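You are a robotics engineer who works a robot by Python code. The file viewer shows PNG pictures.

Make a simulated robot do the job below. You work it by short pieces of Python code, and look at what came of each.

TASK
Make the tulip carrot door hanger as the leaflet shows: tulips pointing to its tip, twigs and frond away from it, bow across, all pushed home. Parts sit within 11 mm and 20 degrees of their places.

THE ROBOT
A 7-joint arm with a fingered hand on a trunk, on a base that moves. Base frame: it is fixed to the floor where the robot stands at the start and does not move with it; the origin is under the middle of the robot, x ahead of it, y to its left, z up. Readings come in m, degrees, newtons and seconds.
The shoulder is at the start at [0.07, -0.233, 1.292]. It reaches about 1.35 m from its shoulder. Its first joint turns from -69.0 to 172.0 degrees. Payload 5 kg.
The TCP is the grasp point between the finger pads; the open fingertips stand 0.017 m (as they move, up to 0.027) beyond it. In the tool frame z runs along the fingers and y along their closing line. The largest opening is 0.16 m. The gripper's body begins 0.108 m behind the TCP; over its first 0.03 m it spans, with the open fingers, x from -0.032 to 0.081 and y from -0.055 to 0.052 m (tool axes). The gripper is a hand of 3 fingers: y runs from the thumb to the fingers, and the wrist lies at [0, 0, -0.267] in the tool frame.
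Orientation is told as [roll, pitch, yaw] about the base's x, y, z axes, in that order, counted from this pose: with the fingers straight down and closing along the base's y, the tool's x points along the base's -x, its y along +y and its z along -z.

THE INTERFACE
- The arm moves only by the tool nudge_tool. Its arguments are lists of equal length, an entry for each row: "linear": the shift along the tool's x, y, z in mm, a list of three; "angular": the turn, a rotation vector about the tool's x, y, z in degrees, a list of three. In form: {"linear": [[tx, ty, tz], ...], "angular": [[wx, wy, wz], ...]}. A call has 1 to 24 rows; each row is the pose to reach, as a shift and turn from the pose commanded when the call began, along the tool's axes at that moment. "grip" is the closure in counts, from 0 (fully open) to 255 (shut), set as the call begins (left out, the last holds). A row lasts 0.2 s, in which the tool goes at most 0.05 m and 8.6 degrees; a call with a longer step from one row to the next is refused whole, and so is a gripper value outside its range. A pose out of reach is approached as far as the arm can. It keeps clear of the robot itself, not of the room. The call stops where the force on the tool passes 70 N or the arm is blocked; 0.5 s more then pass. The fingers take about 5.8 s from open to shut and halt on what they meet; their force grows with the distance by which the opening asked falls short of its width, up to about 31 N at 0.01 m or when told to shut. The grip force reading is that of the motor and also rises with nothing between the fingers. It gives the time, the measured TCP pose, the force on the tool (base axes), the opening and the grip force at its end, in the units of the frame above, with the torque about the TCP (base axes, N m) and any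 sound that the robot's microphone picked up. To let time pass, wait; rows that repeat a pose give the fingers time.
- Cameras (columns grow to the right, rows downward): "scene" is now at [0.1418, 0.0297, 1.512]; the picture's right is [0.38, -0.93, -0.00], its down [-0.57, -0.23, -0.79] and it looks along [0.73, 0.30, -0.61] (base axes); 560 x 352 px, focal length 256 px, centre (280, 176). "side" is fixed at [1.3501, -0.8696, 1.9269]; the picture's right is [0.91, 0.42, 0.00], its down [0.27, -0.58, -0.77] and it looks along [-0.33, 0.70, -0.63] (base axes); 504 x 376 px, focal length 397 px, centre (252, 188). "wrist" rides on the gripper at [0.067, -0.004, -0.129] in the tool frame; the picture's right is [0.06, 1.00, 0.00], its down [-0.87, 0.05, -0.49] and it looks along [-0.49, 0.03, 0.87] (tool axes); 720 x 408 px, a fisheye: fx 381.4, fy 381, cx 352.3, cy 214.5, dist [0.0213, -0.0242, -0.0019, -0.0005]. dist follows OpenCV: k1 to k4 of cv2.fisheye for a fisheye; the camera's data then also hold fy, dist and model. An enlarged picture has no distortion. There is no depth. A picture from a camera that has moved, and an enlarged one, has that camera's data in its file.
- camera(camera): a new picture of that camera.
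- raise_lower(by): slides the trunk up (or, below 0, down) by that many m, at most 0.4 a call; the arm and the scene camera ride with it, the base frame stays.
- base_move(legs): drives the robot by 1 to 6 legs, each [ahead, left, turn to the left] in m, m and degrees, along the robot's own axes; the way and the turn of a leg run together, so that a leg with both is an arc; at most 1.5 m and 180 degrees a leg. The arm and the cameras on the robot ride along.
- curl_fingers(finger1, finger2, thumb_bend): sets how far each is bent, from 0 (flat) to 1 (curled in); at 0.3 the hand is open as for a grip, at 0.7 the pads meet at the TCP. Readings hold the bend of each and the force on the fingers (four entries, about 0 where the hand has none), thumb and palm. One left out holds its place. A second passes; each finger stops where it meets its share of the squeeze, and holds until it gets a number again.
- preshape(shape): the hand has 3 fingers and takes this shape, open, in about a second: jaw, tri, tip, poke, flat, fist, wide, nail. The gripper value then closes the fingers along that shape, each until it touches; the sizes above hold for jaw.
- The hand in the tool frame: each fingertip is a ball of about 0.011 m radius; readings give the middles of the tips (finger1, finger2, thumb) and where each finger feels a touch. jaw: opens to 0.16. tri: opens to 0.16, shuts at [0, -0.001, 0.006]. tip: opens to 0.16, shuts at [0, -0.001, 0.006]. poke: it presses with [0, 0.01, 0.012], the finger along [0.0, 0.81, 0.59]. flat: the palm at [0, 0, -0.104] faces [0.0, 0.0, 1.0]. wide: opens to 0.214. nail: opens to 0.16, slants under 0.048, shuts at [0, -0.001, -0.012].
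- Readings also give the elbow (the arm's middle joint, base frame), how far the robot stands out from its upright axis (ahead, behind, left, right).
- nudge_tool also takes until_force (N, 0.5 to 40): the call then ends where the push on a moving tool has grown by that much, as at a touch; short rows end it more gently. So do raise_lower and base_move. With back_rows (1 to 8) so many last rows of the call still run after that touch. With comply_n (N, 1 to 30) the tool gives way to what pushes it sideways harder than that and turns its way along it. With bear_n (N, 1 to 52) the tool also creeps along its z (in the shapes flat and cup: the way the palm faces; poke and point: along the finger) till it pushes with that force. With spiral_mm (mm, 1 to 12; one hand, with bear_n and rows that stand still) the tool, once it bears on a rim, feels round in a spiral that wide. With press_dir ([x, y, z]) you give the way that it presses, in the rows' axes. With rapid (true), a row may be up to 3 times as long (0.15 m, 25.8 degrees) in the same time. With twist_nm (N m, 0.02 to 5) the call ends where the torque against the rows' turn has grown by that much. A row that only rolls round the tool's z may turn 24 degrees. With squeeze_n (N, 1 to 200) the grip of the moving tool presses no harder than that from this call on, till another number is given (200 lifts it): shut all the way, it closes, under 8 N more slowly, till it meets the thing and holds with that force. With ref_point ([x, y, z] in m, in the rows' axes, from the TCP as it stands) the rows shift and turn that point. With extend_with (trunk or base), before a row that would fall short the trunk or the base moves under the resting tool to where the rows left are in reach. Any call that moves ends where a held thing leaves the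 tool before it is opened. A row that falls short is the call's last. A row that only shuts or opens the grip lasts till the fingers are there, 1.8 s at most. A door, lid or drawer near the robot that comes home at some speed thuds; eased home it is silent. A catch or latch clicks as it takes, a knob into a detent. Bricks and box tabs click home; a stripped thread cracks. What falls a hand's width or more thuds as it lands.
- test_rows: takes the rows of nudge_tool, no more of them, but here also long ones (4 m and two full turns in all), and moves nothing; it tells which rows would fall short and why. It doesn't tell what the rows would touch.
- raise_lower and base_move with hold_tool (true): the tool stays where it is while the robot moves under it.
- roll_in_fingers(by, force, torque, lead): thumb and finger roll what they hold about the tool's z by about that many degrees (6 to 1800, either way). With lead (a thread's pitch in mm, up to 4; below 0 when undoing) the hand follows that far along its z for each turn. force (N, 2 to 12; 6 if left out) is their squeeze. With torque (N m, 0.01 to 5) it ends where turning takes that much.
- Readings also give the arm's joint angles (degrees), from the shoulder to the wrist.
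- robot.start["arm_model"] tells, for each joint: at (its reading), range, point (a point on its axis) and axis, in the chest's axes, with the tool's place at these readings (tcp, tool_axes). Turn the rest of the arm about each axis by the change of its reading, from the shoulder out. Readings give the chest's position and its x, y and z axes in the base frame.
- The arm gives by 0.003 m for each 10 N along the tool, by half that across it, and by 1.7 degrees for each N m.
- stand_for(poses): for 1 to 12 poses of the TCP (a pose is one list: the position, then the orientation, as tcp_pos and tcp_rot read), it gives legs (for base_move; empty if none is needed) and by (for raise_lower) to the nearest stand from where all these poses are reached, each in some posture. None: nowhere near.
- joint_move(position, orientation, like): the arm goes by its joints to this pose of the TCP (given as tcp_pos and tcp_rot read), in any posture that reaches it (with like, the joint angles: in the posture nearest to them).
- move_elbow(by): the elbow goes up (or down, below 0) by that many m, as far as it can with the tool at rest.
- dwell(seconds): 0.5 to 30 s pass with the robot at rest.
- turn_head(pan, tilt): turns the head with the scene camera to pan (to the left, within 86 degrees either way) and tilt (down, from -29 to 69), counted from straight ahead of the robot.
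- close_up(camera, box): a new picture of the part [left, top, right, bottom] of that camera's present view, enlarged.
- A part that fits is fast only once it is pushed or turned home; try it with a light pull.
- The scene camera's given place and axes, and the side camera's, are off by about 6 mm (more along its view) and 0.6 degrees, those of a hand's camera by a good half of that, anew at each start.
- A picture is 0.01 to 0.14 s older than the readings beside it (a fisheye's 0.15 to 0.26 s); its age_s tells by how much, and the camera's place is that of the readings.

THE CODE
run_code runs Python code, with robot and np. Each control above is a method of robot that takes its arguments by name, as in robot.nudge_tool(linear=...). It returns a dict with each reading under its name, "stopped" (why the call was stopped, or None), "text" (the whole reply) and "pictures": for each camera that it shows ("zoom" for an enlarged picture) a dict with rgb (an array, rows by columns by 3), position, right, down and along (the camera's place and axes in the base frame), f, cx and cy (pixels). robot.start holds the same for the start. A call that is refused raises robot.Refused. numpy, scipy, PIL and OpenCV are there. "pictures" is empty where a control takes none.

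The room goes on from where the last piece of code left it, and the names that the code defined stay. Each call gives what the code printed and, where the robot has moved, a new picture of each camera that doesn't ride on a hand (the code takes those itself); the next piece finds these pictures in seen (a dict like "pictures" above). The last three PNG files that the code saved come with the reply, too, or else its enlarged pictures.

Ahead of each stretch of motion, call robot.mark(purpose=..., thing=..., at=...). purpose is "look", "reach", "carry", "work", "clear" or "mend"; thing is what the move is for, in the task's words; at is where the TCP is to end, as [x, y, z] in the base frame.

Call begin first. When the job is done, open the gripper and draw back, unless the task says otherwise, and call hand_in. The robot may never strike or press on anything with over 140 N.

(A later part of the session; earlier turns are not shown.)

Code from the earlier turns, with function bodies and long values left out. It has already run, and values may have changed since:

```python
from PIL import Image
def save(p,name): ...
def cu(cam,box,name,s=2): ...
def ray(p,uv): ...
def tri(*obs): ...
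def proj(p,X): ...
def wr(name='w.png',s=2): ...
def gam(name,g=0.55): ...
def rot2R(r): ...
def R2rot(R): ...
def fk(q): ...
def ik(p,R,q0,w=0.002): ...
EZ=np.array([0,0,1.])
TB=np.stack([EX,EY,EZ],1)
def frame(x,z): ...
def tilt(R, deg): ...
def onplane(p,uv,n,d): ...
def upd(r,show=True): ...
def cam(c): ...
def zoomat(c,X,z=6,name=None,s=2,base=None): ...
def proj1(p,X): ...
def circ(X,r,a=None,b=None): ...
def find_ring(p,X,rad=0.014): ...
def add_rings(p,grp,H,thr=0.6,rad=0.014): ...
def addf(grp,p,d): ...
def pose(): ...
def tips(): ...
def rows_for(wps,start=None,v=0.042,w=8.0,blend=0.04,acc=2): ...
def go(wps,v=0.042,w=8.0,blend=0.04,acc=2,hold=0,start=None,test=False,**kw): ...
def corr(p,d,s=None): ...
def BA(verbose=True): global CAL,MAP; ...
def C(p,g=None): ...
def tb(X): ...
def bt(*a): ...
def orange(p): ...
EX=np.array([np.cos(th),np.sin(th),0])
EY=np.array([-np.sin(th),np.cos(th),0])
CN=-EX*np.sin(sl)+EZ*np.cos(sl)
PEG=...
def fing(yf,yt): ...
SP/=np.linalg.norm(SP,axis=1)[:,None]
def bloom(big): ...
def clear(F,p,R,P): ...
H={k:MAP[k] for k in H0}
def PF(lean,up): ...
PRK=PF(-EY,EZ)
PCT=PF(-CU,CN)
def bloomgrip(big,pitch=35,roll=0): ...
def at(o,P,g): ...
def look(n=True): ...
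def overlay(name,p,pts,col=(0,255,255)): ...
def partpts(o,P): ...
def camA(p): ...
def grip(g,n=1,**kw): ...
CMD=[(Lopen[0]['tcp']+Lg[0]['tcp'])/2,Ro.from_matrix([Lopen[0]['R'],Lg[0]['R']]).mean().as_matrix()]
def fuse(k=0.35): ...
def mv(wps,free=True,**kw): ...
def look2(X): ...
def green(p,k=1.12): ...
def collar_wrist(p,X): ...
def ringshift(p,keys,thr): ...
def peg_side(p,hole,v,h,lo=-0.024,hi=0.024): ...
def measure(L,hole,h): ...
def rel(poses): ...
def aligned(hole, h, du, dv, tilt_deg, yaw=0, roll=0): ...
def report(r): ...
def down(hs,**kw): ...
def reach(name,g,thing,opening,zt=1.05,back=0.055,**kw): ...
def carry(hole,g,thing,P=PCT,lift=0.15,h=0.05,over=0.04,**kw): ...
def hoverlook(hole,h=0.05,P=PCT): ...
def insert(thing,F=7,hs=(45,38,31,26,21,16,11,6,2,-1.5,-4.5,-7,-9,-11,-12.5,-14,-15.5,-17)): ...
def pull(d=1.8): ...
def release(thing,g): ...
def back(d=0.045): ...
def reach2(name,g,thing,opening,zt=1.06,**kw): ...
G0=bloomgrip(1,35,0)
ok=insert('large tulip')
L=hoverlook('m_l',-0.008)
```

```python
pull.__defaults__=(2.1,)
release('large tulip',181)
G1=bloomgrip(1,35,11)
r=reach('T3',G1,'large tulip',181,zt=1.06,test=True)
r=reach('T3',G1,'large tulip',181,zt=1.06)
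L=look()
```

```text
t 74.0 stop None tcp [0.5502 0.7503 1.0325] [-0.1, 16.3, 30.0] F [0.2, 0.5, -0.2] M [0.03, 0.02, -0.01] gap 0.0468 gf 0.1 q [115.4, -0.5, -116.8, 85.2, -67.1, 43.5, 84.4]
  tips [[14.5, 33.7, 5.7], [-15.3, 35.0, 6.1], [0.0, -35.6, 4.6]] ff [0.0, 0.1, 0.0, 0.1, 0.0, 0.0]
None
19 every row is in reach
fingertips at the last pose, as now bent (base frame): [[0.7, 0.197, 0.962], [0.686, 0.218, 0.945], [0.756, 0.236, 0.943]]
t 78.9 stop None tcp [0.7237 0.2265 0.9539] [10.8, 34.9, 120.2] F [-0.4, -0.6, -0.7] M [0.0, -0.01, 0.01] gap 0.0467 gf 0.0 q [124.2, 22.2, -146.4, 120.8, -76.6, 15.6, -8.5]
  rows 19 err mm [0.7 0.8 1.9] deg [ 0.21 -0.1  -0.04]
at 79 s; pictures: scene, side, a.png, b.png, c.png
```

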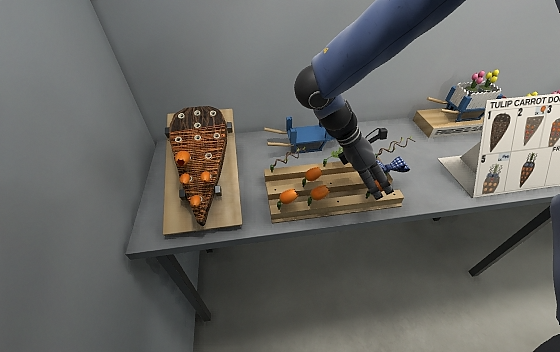

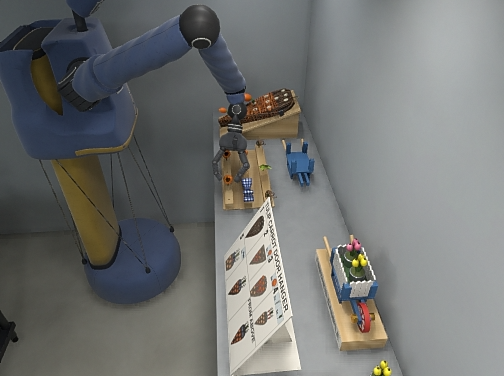

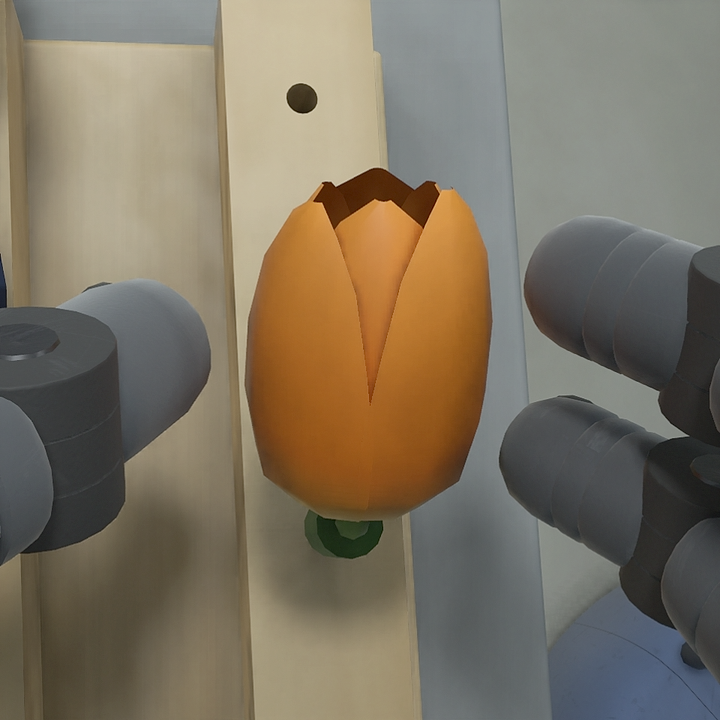

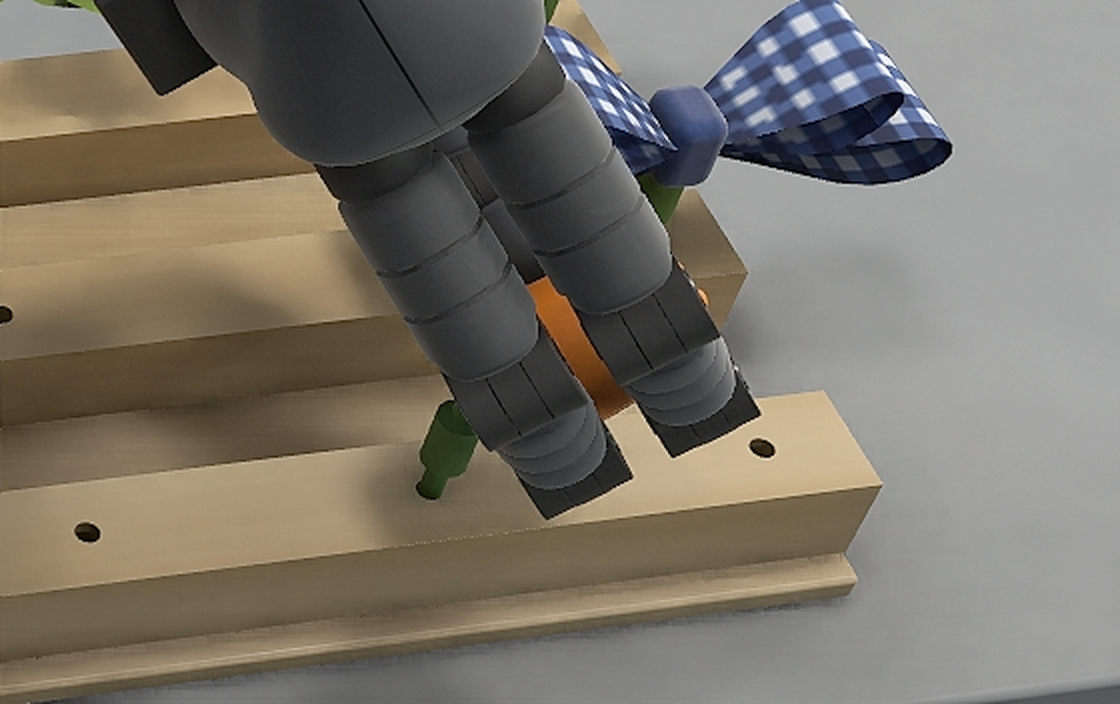

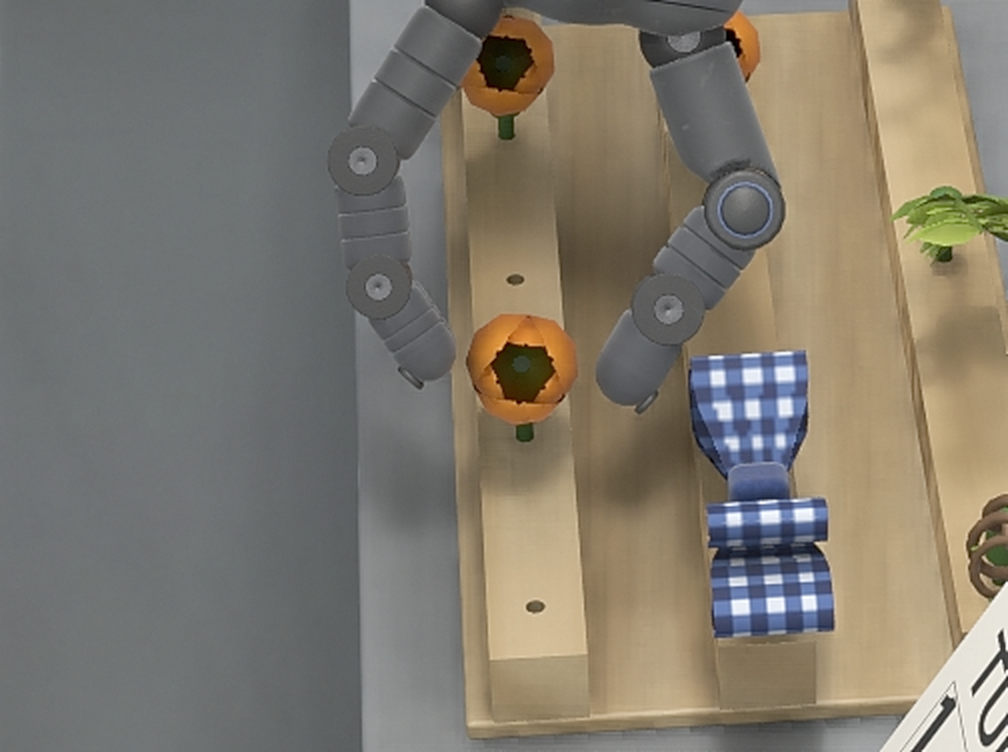

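```python
r=grip(255,squeeze_n=20)
r=carry('m_r',G1,'large tulip',lift=0.16)
def hoverlook(hole,h=0.05,P=PCT):
    X=H[hole]+CN*0.04;p,R=pose()
    a=zoomat('wrist',p+R[:,2]*0.02,2.6,'a.png',s=1);gam('a.png',.75)
    c=zoomat('side',X,6,'c.png',s=4);gam('c.png',.75)
    ax=H[hole]+np.outer(np.arange(0,h+.03,.005),CN)
    overlay('c.png',c,np.r_[partpts(H[hole]+CN*h,P),ax]);overlay('a.png',a,np.r_[ax,circ(H[hole],.0105)[::6]])
    Image.open('c.png').crop((608,452,1408,1052)).save('c.png')
    return a,None,c
L=hoverlook('m_r');c,k,t=measure(L,'m_r',0.05)
```

```text
t 80.4 stop None tcp [0.7235 0.2266 0.9538] [10.9, 34.8, 120.1] F [-0.9, 0.7, 0.1] M [0.02, 0.01, -0.01] gap 0.0323 gf 20.3 q [124.2, 22.2, -146.4, 120.8, -76.6, 15.6, -8.5]
  tips [[15.0, 23.7, 5.6], [-14.8, 25.8, 6.1], [-0.8, -28.8, 3.1]] ff [7.4, 8.9, 0.1, 0.0, 15.6, 0.1]
t 84.9 stop None tcp [0.5627 0.6853 1.0851] [10.9, 15.0, 30.3] F [-0.9, -0.3, 0.1] M [-0.03, -0.02, 0.01] gap 0.0316 gf 20.3 q [115.4, 15.3, -109.0, 98.4, -63.6, 38.0, 88.7]
  rows 18 err mm [-0.7  0.6 -0.5] deg [ 0.13  0.02 -0.11]
[7.8, 8.7, 0.0, 0.0, 15.7, 0.0] [[0.015, 0.0237, 0.0056], [-0.0148, 0.0258, 0.0061], [-0.0008, -0.0288, 0.0031]] None
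wrist: collar px [340.6 550.5] 0.42 ring off [-2.  -0.1 -0. ] 3 collar [-1.4 -2.4 -0. ]
side ring (array([-0.0241, -0.0514]), 7)
side: u [-0.8  0.9  2.7  3.8  3.8  3.9  3.5  3.6  1.2 -0.6 -1.1 -1.4] tilt -3.1 u top/tip [0.1 3. ] tip h 21.5
at 85 s; pictures: scene, side, a.png, c.png
```

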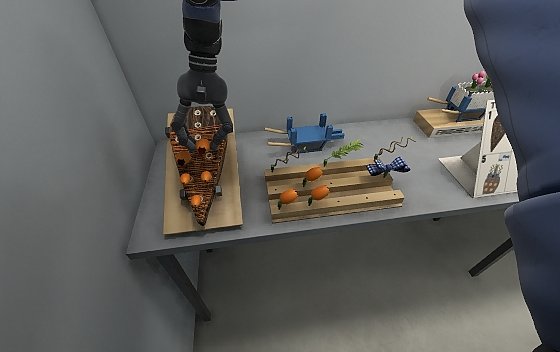

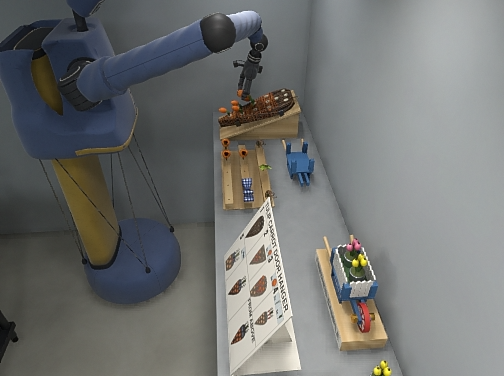

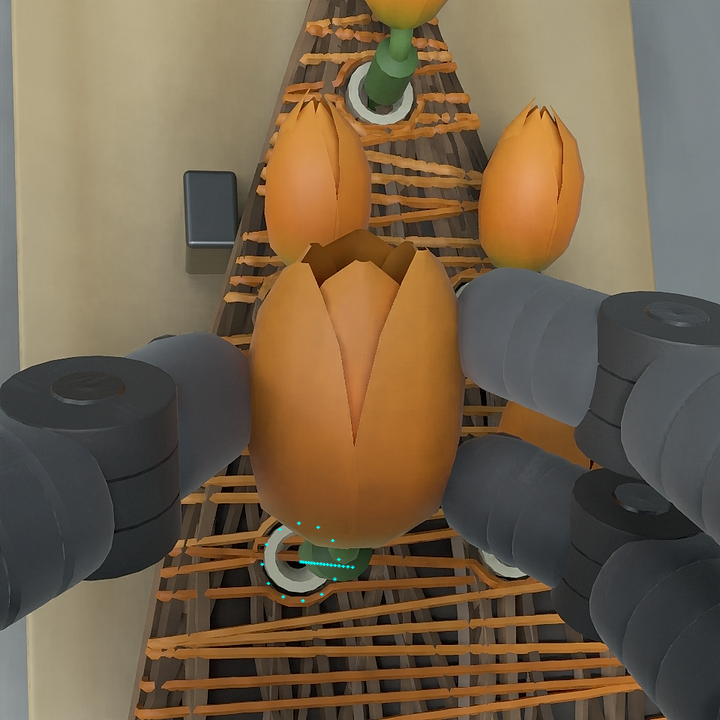

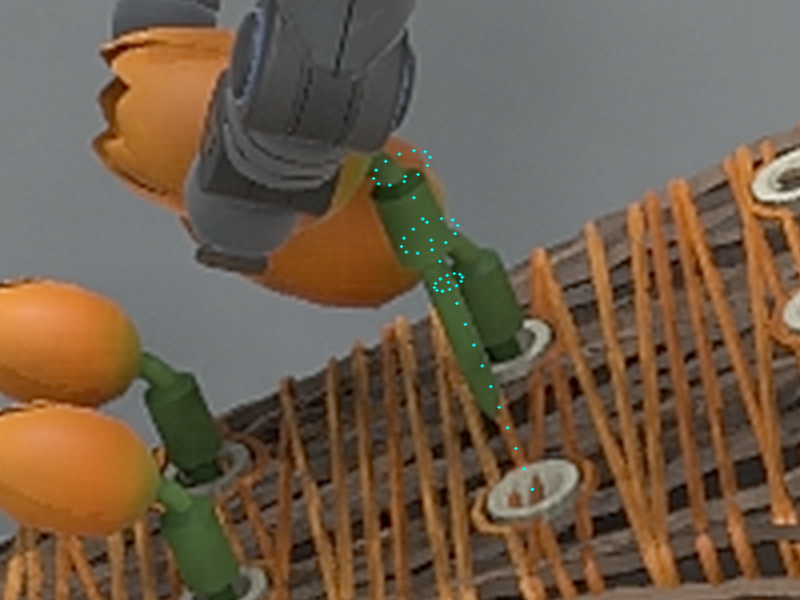

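```python
SEAT=aligned('m_r',0.05,-0.0016,-0.0023,-0.6)
ok=insert('large tulip');print(ok)
L=hoverlook('m_r',-0.008)
b=zoomat('scene',H['m_r']+CN*0.05+EY*0.03,6,'b.png');gam('b.png',.75)
```

```text
t 88.4 stop stopped in row 14: the force on the tool changed by as much as was asked; the commanded pose now lies on the row's line, as far along as the tool got tcp [0.5805 0.6963 1.0354] [11.0, 15.6, 30.1] F [-0.4, -0.6, 3.3] M [-0.08, -0.02, -0.04] gap 0.0317 gf 20.4 q [112.0, 13.9, -111.4, 95.2, -62.1, 36.3, 86.4]
  uvh [ 0.2 -1.3 -4.2] F uvn [ 0.5 -0.3  3.3] ff [8.2, 8.7, 0.0, 0.0, 17.3, 0.0] {'heard': 'snap', 'stopped in row 14': "the force on the tool changed by as much as was asked; the commanded pose now lies on the row's line, as far along as the tool got"}
t 89.1 stop None tcp [0.5806 0.696  1.0359] [11.1, 15.5, 30.1] F [1.4, 2.6, -4.7] M [0.02, -0.02, -0.02] gap 0.031 gf 20.0 q [112.1, 14.1, -111.3, 95.5, -62.1, 36.2, 86.6]
  uvh [ 0.3 -1.7 -3.8] F uvn [ 0.8  1.1 -3.9] ff [7.5, 8.4, 0.0, 0.0, 14.4, 0.0] {}
True
at 89 s; pictures: scene, side, a.png, c.png, b.png
```

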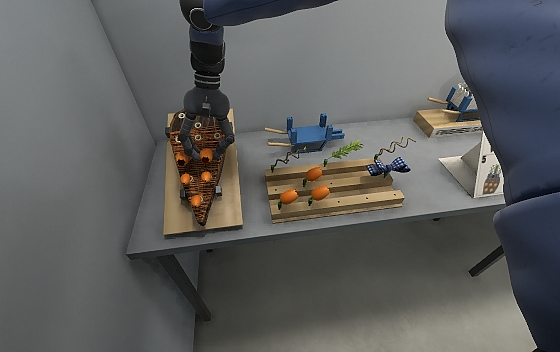

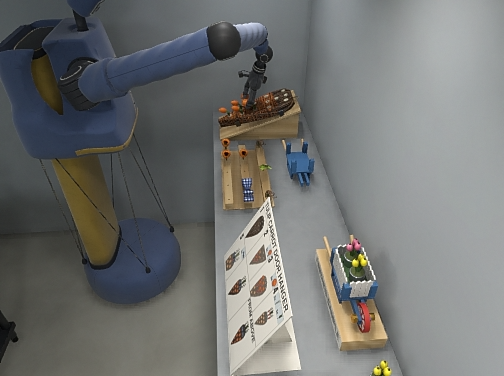

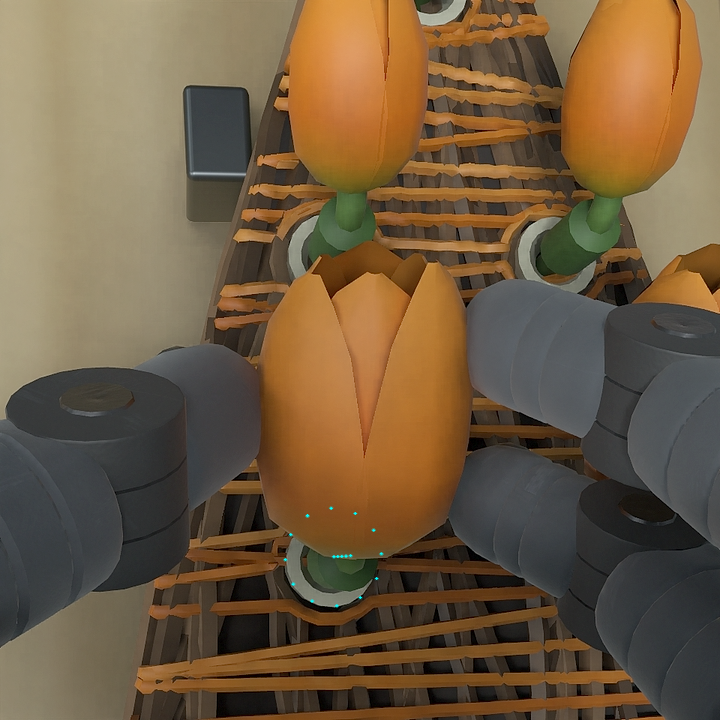

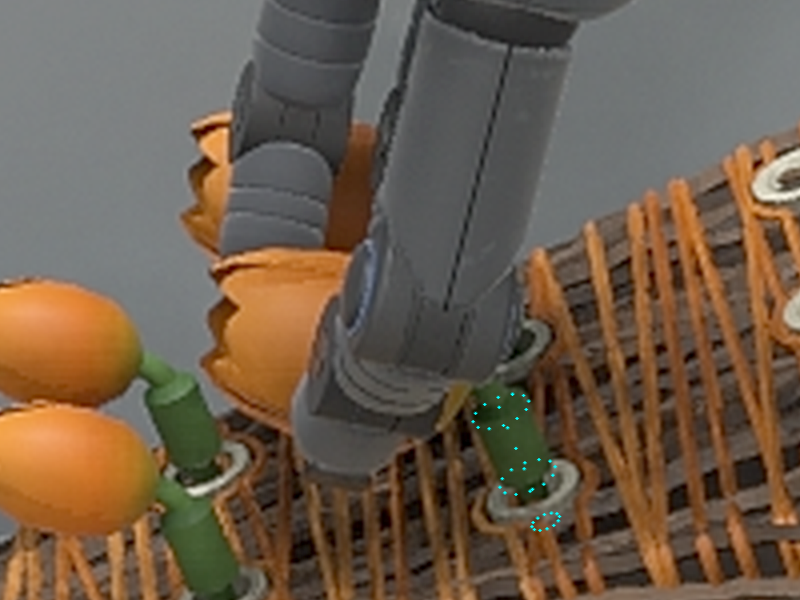

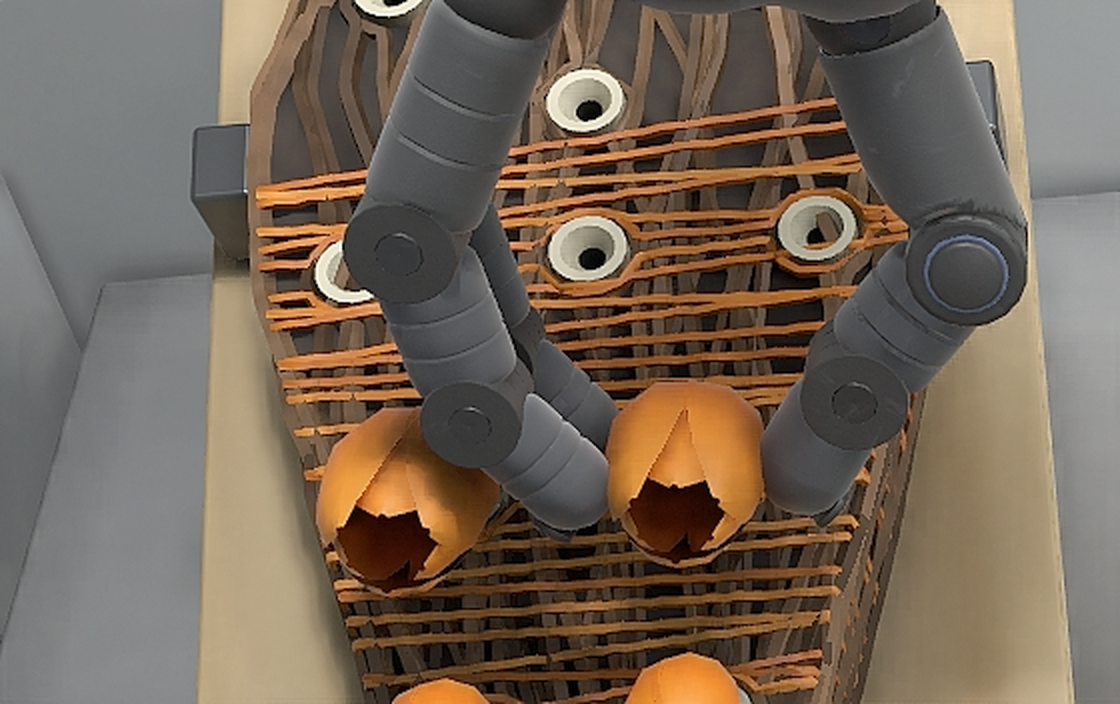

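```python
def cone(a,b,r0,r1,n=25):
    a,b=np.array(a,float),np.array(b,float)
    return np.concatenate([a+(b-a)*t+SP[:120]*(r0+(r1-r0)*min(1,t*1.4)) for t in np.linspace(0,1,n)])@TB.T
TW=cone((890,122,927),(884,20,978),4,15)
def bl(name): return PEG[name]*1000+bloom(1)@PRK.T
for pitch in (35,25,15,5):
  for roll in (0,-3,-6,-9):
    p,R=at(PEG['T4'],PRK,bloomgrip(1,pitch,roll));Fo=fing(33,34)
    print(pitch,roll,'twig',np.min([clear(Fo,p*1000+EZ*z,R,TW) for z in (0,10,20,30,40)]),'T2',clear(Fo,p*1000,R,np.r_[bl('T2'),bl('T1')]).min())
b=zoomat('scene',bt(880,50,965),6,'b.png');c_=zoomat('side',bt(860,50,965),6,'c.png')
overlay('b.png',b,TW[::7]/1000);overlay('c.png',c_,TW[::17]/1000)
```

```text
35 0 twig -4.2 T2 5.6
35 -3 twig -1.1 T2 3.3
35 -6 twig 2.0 T2 1.1
35 -9 twig 4.8 T2 -0.9
25 0 twig -4.1 T2 5.0
25 -3 twig -1.1 T2 2.8
25 -6 twig 1.8 T2 0.6
25 -9 twig 4.7 T2 -1.4
15 0 twig -4.0 T2 4.4
15 -3 twig -1.0 T2 2.2
15 -6 twig 1.8 T2 0.2
15 -9 twig 4.6 T2 -1.5
5 0 twig -1.6 T2 4.3
5 -3 twig 1.0 T2 2.3
5 -6 twig 3.5 T2 0.4
5 -9 twig 6.0 T2 -1.5
at 89 s; pictures: b.png, c.png
```

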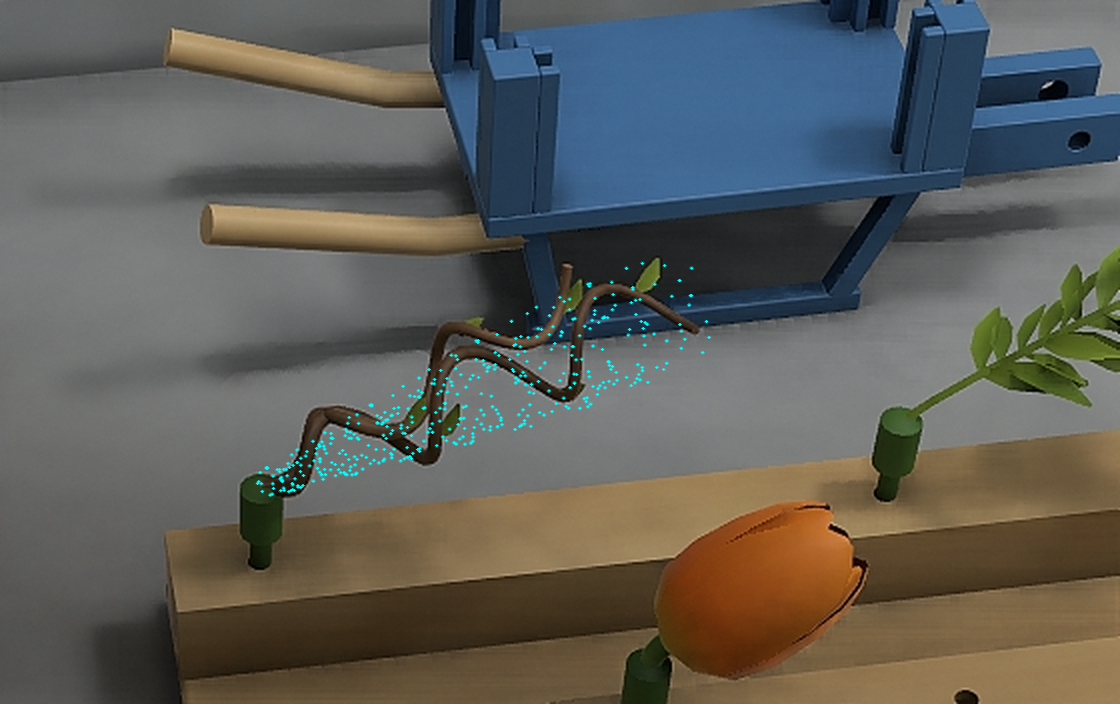

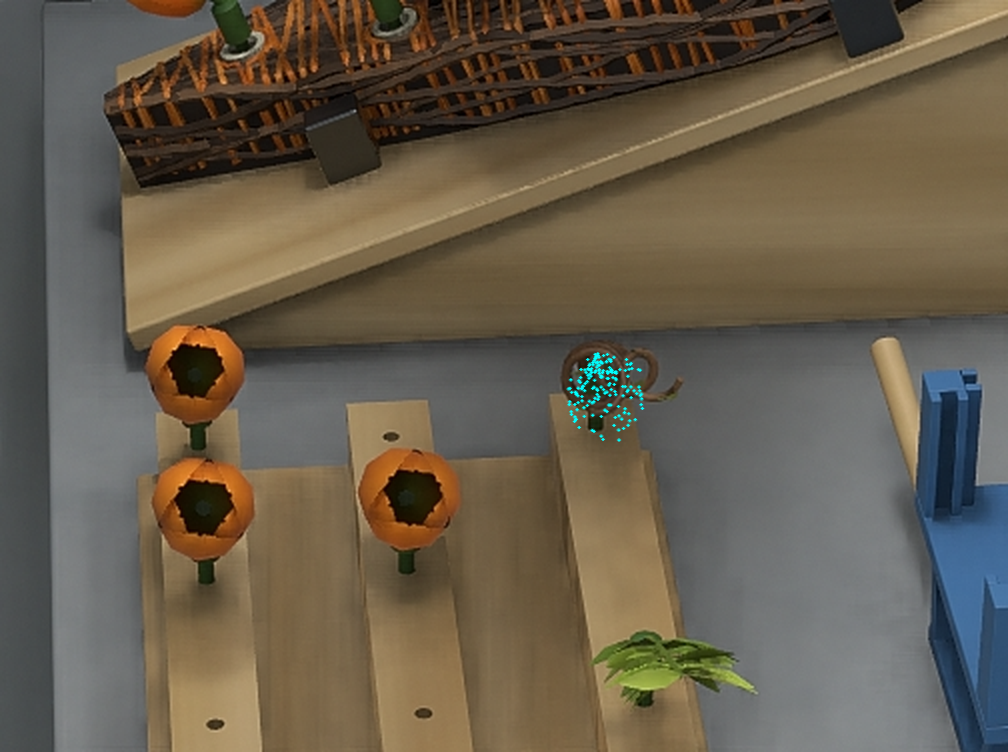

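```python
release('large tulip',187)
G2=bloomgrip(1,35,-6)
p,R=at(PEG['T4']+EX*0.0002,PRK,G2);p0,R_0=CMD
wps=[(p0-R_0[:,2]*0.07,R_0),(p-R[:,2]*0.04+EZ*0.08-EX*0.005,R),(p-R[:,2]*0.03,R),(p,R)]
robot.mark(purpose='reach',thing='large tulip',at=list(p))
mv(wps,blend=[0.025,0.04,0.02],w=8.4,acc=3,test=True)
r=mv(wps,blend=[0.025,0.04,0.02],w=8.4,acc=3)
L=look()
```

```text
t 90.9 stop None tcp [0.5806 0.6971 1.0346] [11.3, 15.5, 30.1] F [-0.5, 0.0, 0.0] M [0.02, -0.03, -0.01] gap 0.0419 gf 0.1 q [112.0, 14.0, -111.3, 95.4, -62.1, 36.2, 86.4]
  tips [[15.3, 31.8, 7.8], [-14.9, 32.2, 6.9], [-0.1, -34.1, 5.0]] ff [0.0, 0.0, 0.0, 0.1, 0.1, 0.1]
None
19 every row is in reach
fingertips at the last pose, as now bent (base frame): [[0.678, 0.385, 0.954], [0.666, 0.406, 0.937], [0.726, 0.432, 0.953]]
t 95.3 stop None tcp [0.6949 0.4159 0.9524] [-6.0, 35.2, 120.0] F [-0.5, 0.3, -0.2] M [0.07, -0.06, -0.02] gap 0.0418 gf 0.0 q [125.1, 2.3, -142.3, 117.6, -68.7, 12.3, 4.6]
  rows 19 err mm [-1.6  0.1 -0. ] deg [-0.1   0.21  0.13]
at 95 s; pictures: scene, side, a.png, b.png, c.png
```

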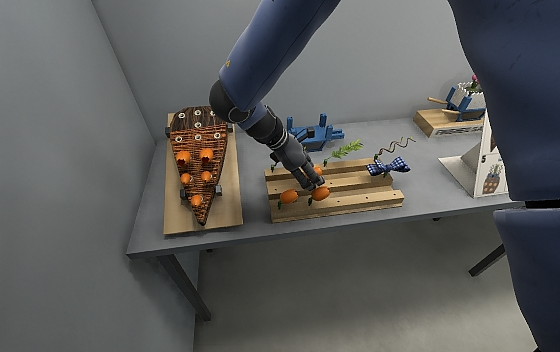

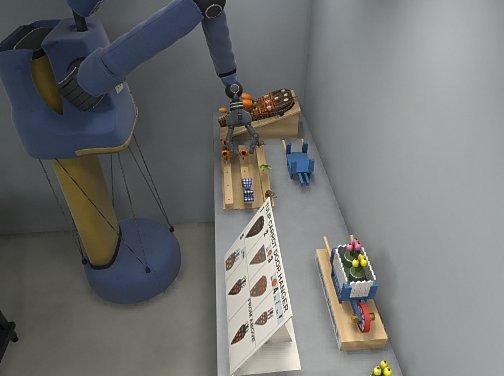

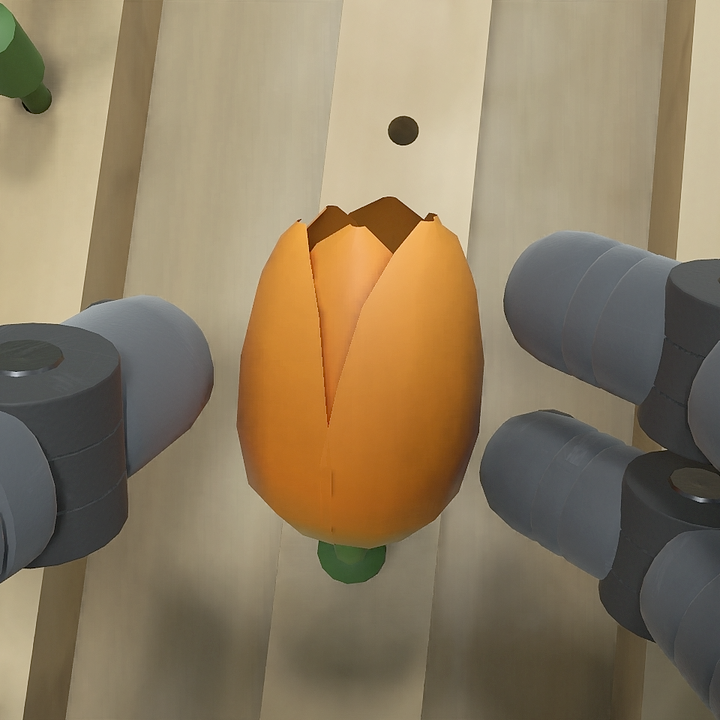

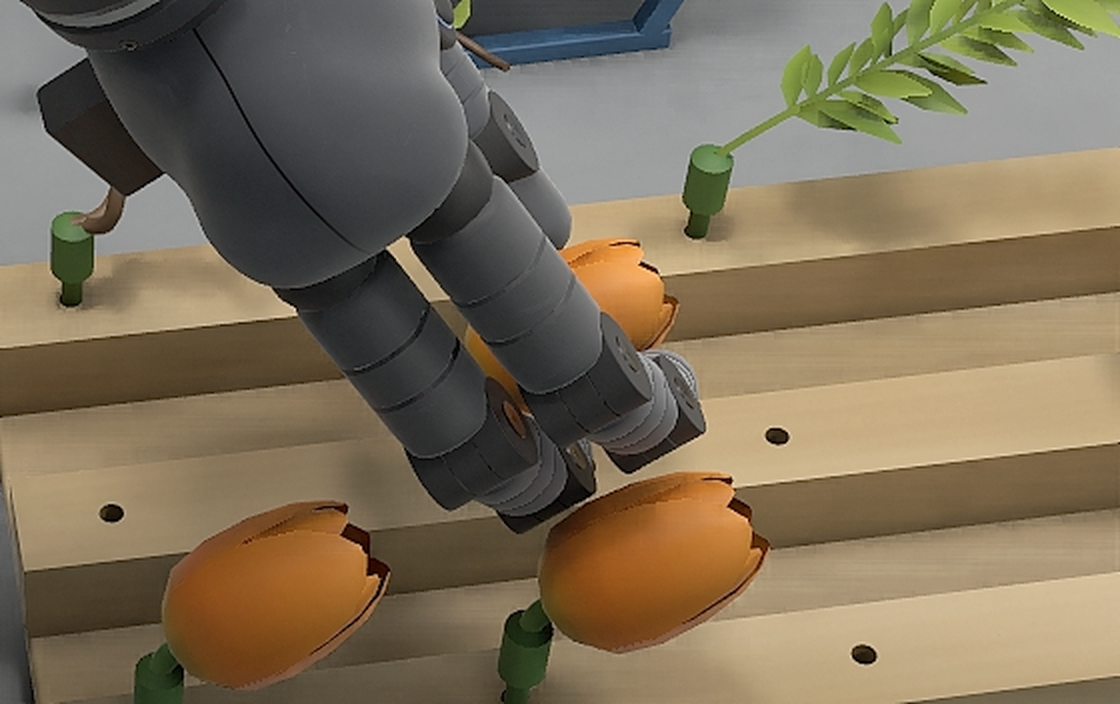

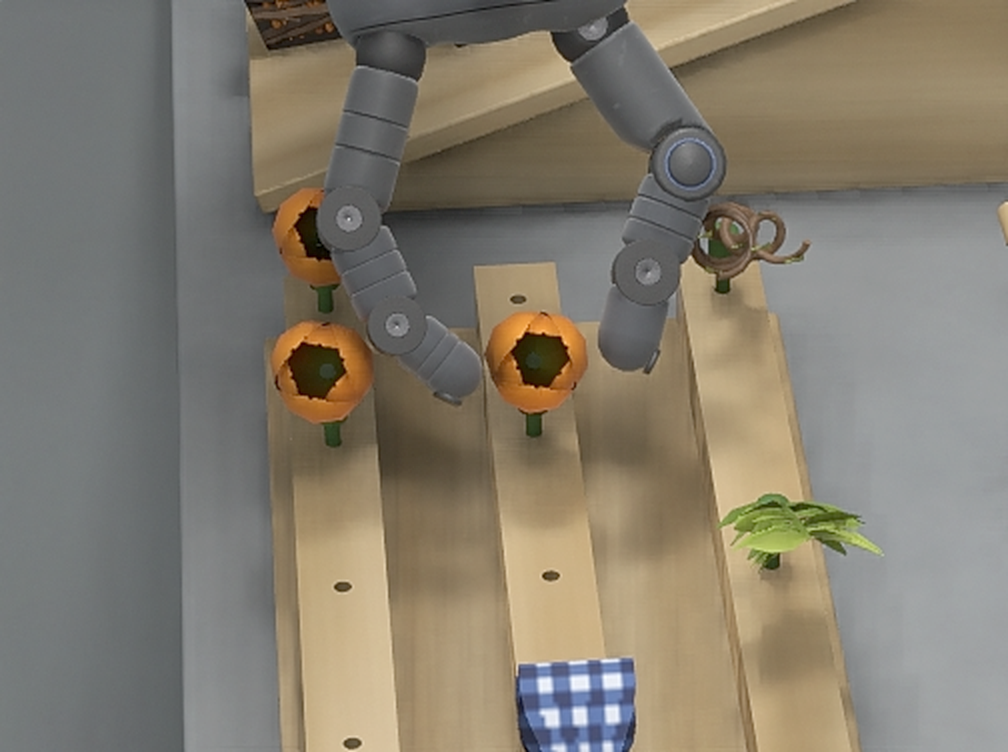

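```python
r=grip(255,squeeze_n=20)
carry('u_l',G2,'large tulip',lift=0.19,over=0.055,test=True)
r=carry('u_l',G2,'large tulip',lift=0.19,over=0.055)
L=hoverlook('u_l');c,k,t=measure(L,'u_l',0.05)
```

```text
t 96.8 stop None tcp [0.6952 0.4157 0.9523] [-6.0, 35.2, 120.0] F [-0.3, 0.6, 0.0] M [0.06, -0.01, 0.0] gap 0.0291 gf 15.8 q [125.1, 2.3, -142.3, 117.6, -68.7, 12.3, 4.6]
  tips [[14.7, 23.0, 6.1], [-15.6, 24.7, 6.1], [-0.2, -27.7, 5.4]] ff [6.0, 7.2, 0.0, 0.0, 13.4, 0.1]
19 every row is in reach
fingertips at the last pose, as now bent (base frame): [[0.547, 0.806, 1.106], [0.571, 0.822, 1.098], [0.586, 0.771, 1.108]]
t 101.1 stop None tcp [0.5733 0.7953 1.1086] [-6.4, 15.4, 30.4] F [-0.6, 0.8, -0.7] M [-0.03, -0.01, 0.03] gap 0.029 gf 20.5 q [123.1, -12.0, -125.9, 71.3, -72.4, 57.5, 72.8]
  rows 19 err mm [-0.1 -0.  -0.8] deg [ 0.46  0.37 -0.25]
[8.5, 9.5, 0.0, 0.1, 18.3, 0.0] [[0.0147, 0.023, 0.0061], [-0.0156, 0.0247, 0.0061], [-0.0002, -0.0277, 0.0054]] None
wrist: collar px [354.3 561.9] 0.7 ring off [-0.   0.2 -0. ] 4 collar [-0.3 -2.2  0. ]
side ring (array([-0.0587, -0.1176]), 10)
side: u [1.2 1.1 1.1 1.  0.9 0.8 0.6 0.7 0.5 0.4 0.5 0.4] tilt -1.1 u top/tip [0.2 1.2] tip h 20.5
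at 101 s; pictures: scene, side, a.png, c.png
```

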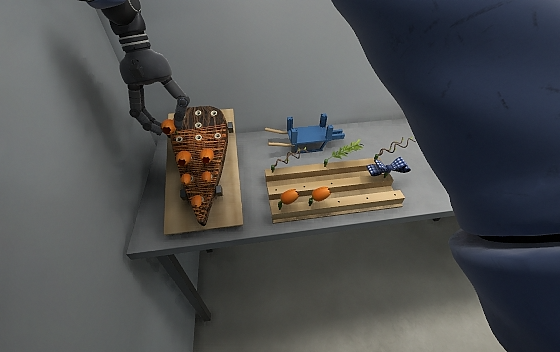

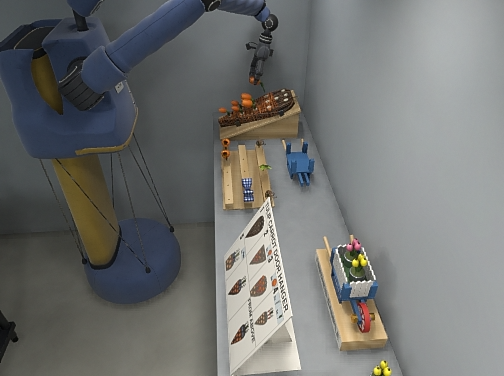

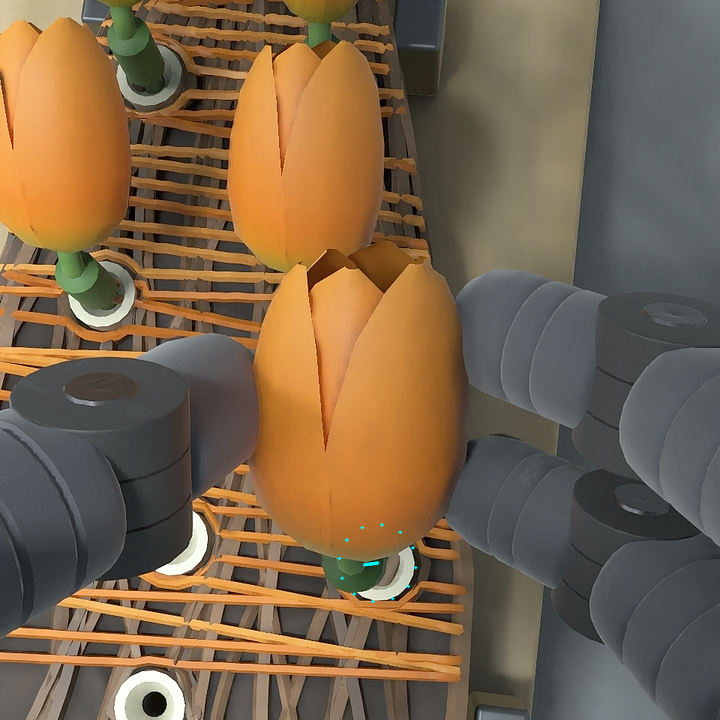

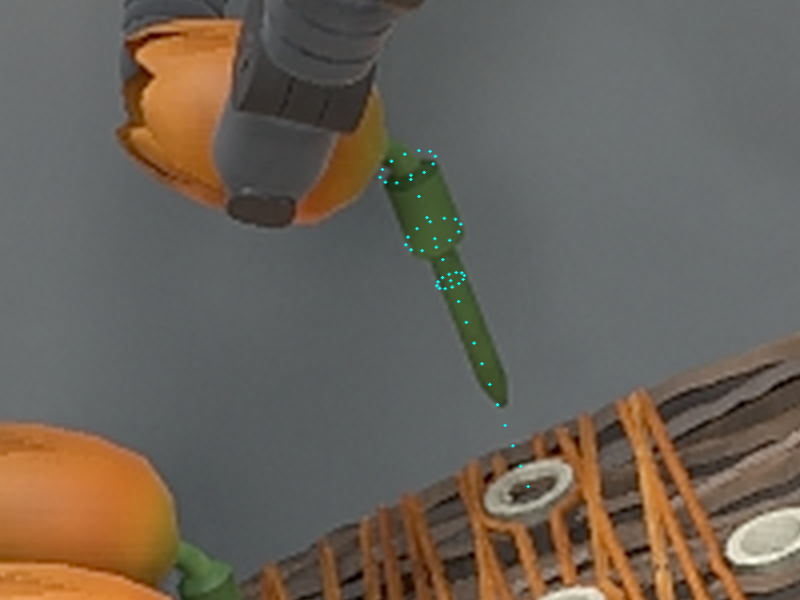

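```python
SEAT=aligned('u_l',0.05,0.0,-0.0021,-1.0)
ok=insert('large tulip');print(ok)
L=hoverlook('u_l',-0.008)
sr=zoomat('side',bt(820,30,950),6,'b.png')
pts=[PEG[k]+PRK@np.array([.048,0,.0665]) for k in('T1','T2')]+[bt(878.2,10.5,977.3),bt(913,37.3,972.6)]
overlay('b.png',sr,np.array(pts))
```

```text
t 104.7 stop stopped in row 15: the force on the tool changed by as much as was asked; the commanded pose now lies on the row's line, as far along as the tool got tcp [0.5893 0.8074 1.0578] [-6.2, 16.2, 30.3] F [-1.7, 0.5, 2.6] M [-0.07, -0.04, -0.01] gap 0.0291 gf 20.2 q [118.5, -13.6, -128.3, 67.2, -71.5, 56.6, 71.3]
  uvh [ 0.6  0.3 -5.4] F uvn [-0.3  1.3  2.9] ff [9.3, 10.4, 0.0, 0.0, 19.4, 0.0] {'heard': 'snap', 'stopped in row 15': "the force on the tool changed by as much as was asked; the commanded pose now lies on the row's line, as far along as the tool got"}
t 105.4 stop None tcp [0.5891 0.8073 1.0582] [-6.2, 16.1, 30.4] F [1.9, 1.4, -4.2] M [-0.06, -0.02, -0.03] gap 0.0291 gf 20.0 q [118.6, -13.5, -128.0, 67.6, -71.6, 56.3, 71.5]
  uvh [ 0.6  0.3 -5. ] F uvn [-0.1 -0.1 -3.6] ff [8.7, 10.1, 0.0, 0.1, 18.3, 0.1] {}
True
at 105 s; pictures: scene, side, a.png, c.png, b.png
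```

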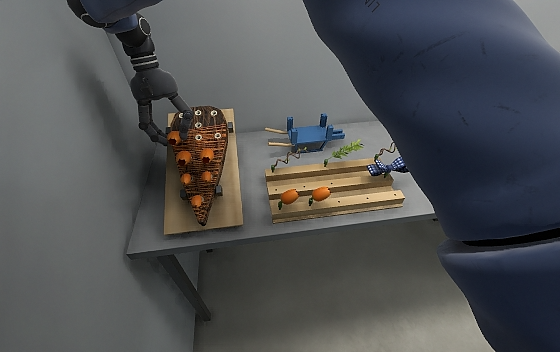

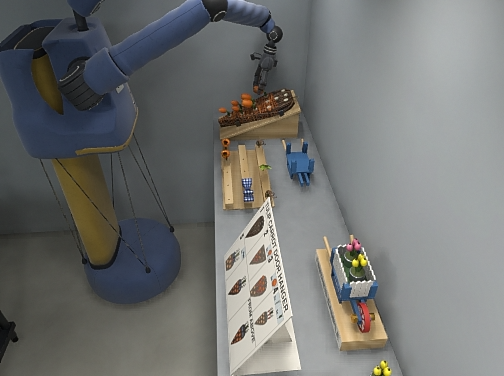

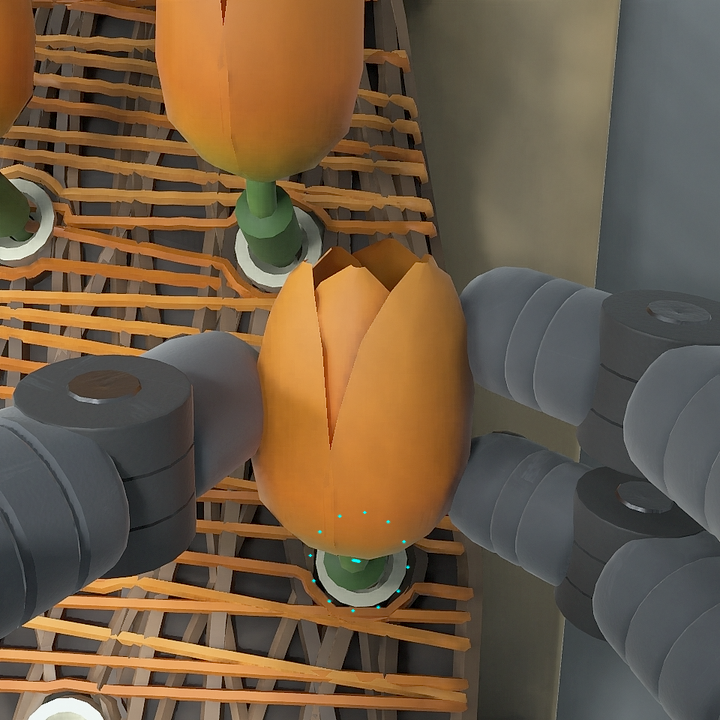

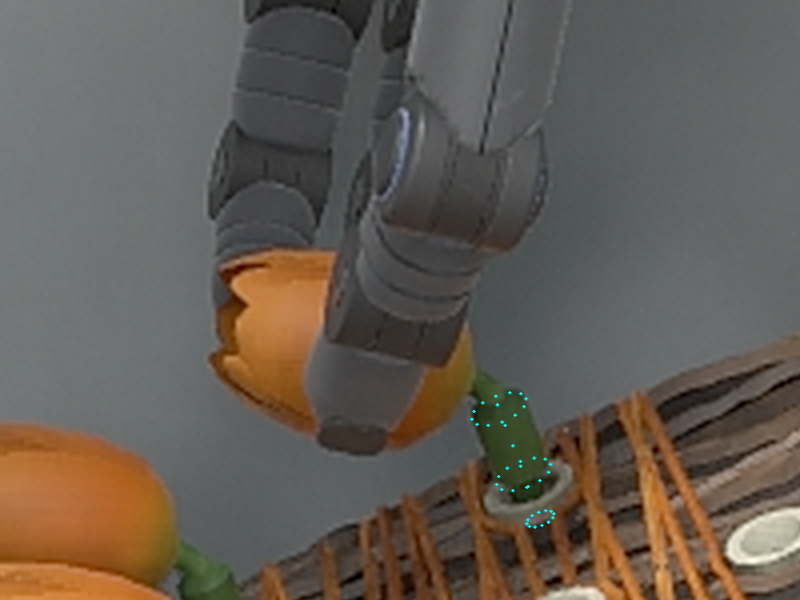

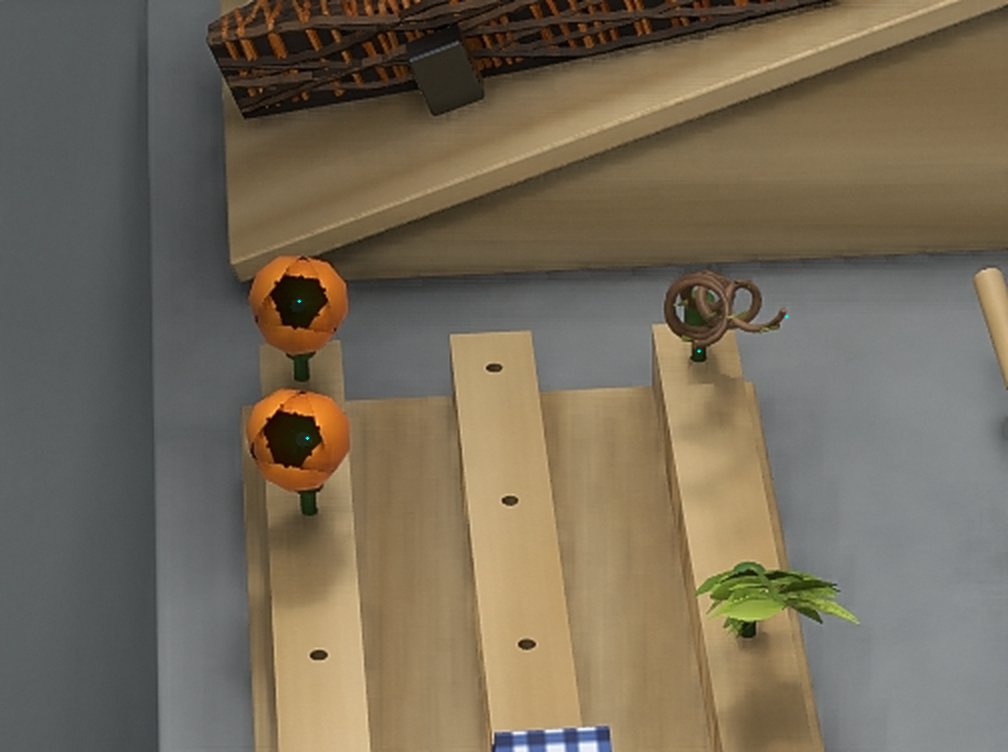

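```python
def reach3(name,g,thing,opening,P=PRK,dx=0.0012,bk=0.06,zt=1.07,test=False):
    p,R=at(PEG[name]+EX*dx,P,g);p0,R_0=CMD
    a=p-R[:,2]*0.035;top=np.r_[a[:2],zt]
    wps=([(p0-R_0[:,2]*bk,R_0)] if bk else [])+[(top,R),(a,R),(p,R)]
    bl_=([0.025] if bk else [])+[0.04,0.02]
    robot.mark(purpose='reach',thing=thing,at=list(p))
    mv(wps,blend=bl_,w=8.4,test=True)
    if not test: return mv(wps,blend=bl_,w=8.4,grip=opening)
release('large tulip',180)
G3=bloomgrip(1,35,22)
PT2=PF(-EY*np.cos(.105)-EX*np.sin(.105),EZ)
r=reach3('T2',G3,'large tulip',180,PT2,dx=0.0008)
L=look()
```

```text
t 107.8 stop None tcp [0.5891 0.8064 1.0582] [-6.1, 16.2, 30.4] F [0.3, -0.2, 1.1] M [0.01, 0.01, 0.0] gap 0.047 gf 0.1 q [118.6, -13.3, -128.0, 67.7, -71.5, 56.3, 71.4]
  tips [[15.7, 34.4, 5.9], [-14.8, 32.9, 5.4], [-0.2, -35.3, 4.8]] ff [0.0, 0.1, 0.0, 0.0, 0.0, 0.1]
None
16 every row is in reach
fingertips at the last pose, as now bent (base frame): [[0.605, 0.357, 0.966], [0.595, 0.38, 0.949], [0.664, 0.382, 0.937]]
t 112.1 stop None tcp [0.632  0.3779 0.9507] [22.2, 35.1, 114.2] F [0.3, 0.2, 0.2] M [-0.02, 0.0, 0.02] gap 0.047 gf 0.1 q [121.4, 4.2, -144.3, 108.5, -69.9, 42.3, 0.9]
  rows 16 err mm [-1.2 -0.5 -0.8] deg [-0.18  0.1   0.01]
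at 112 s; pictures: scene, side, a.png, b.png, c.png
```

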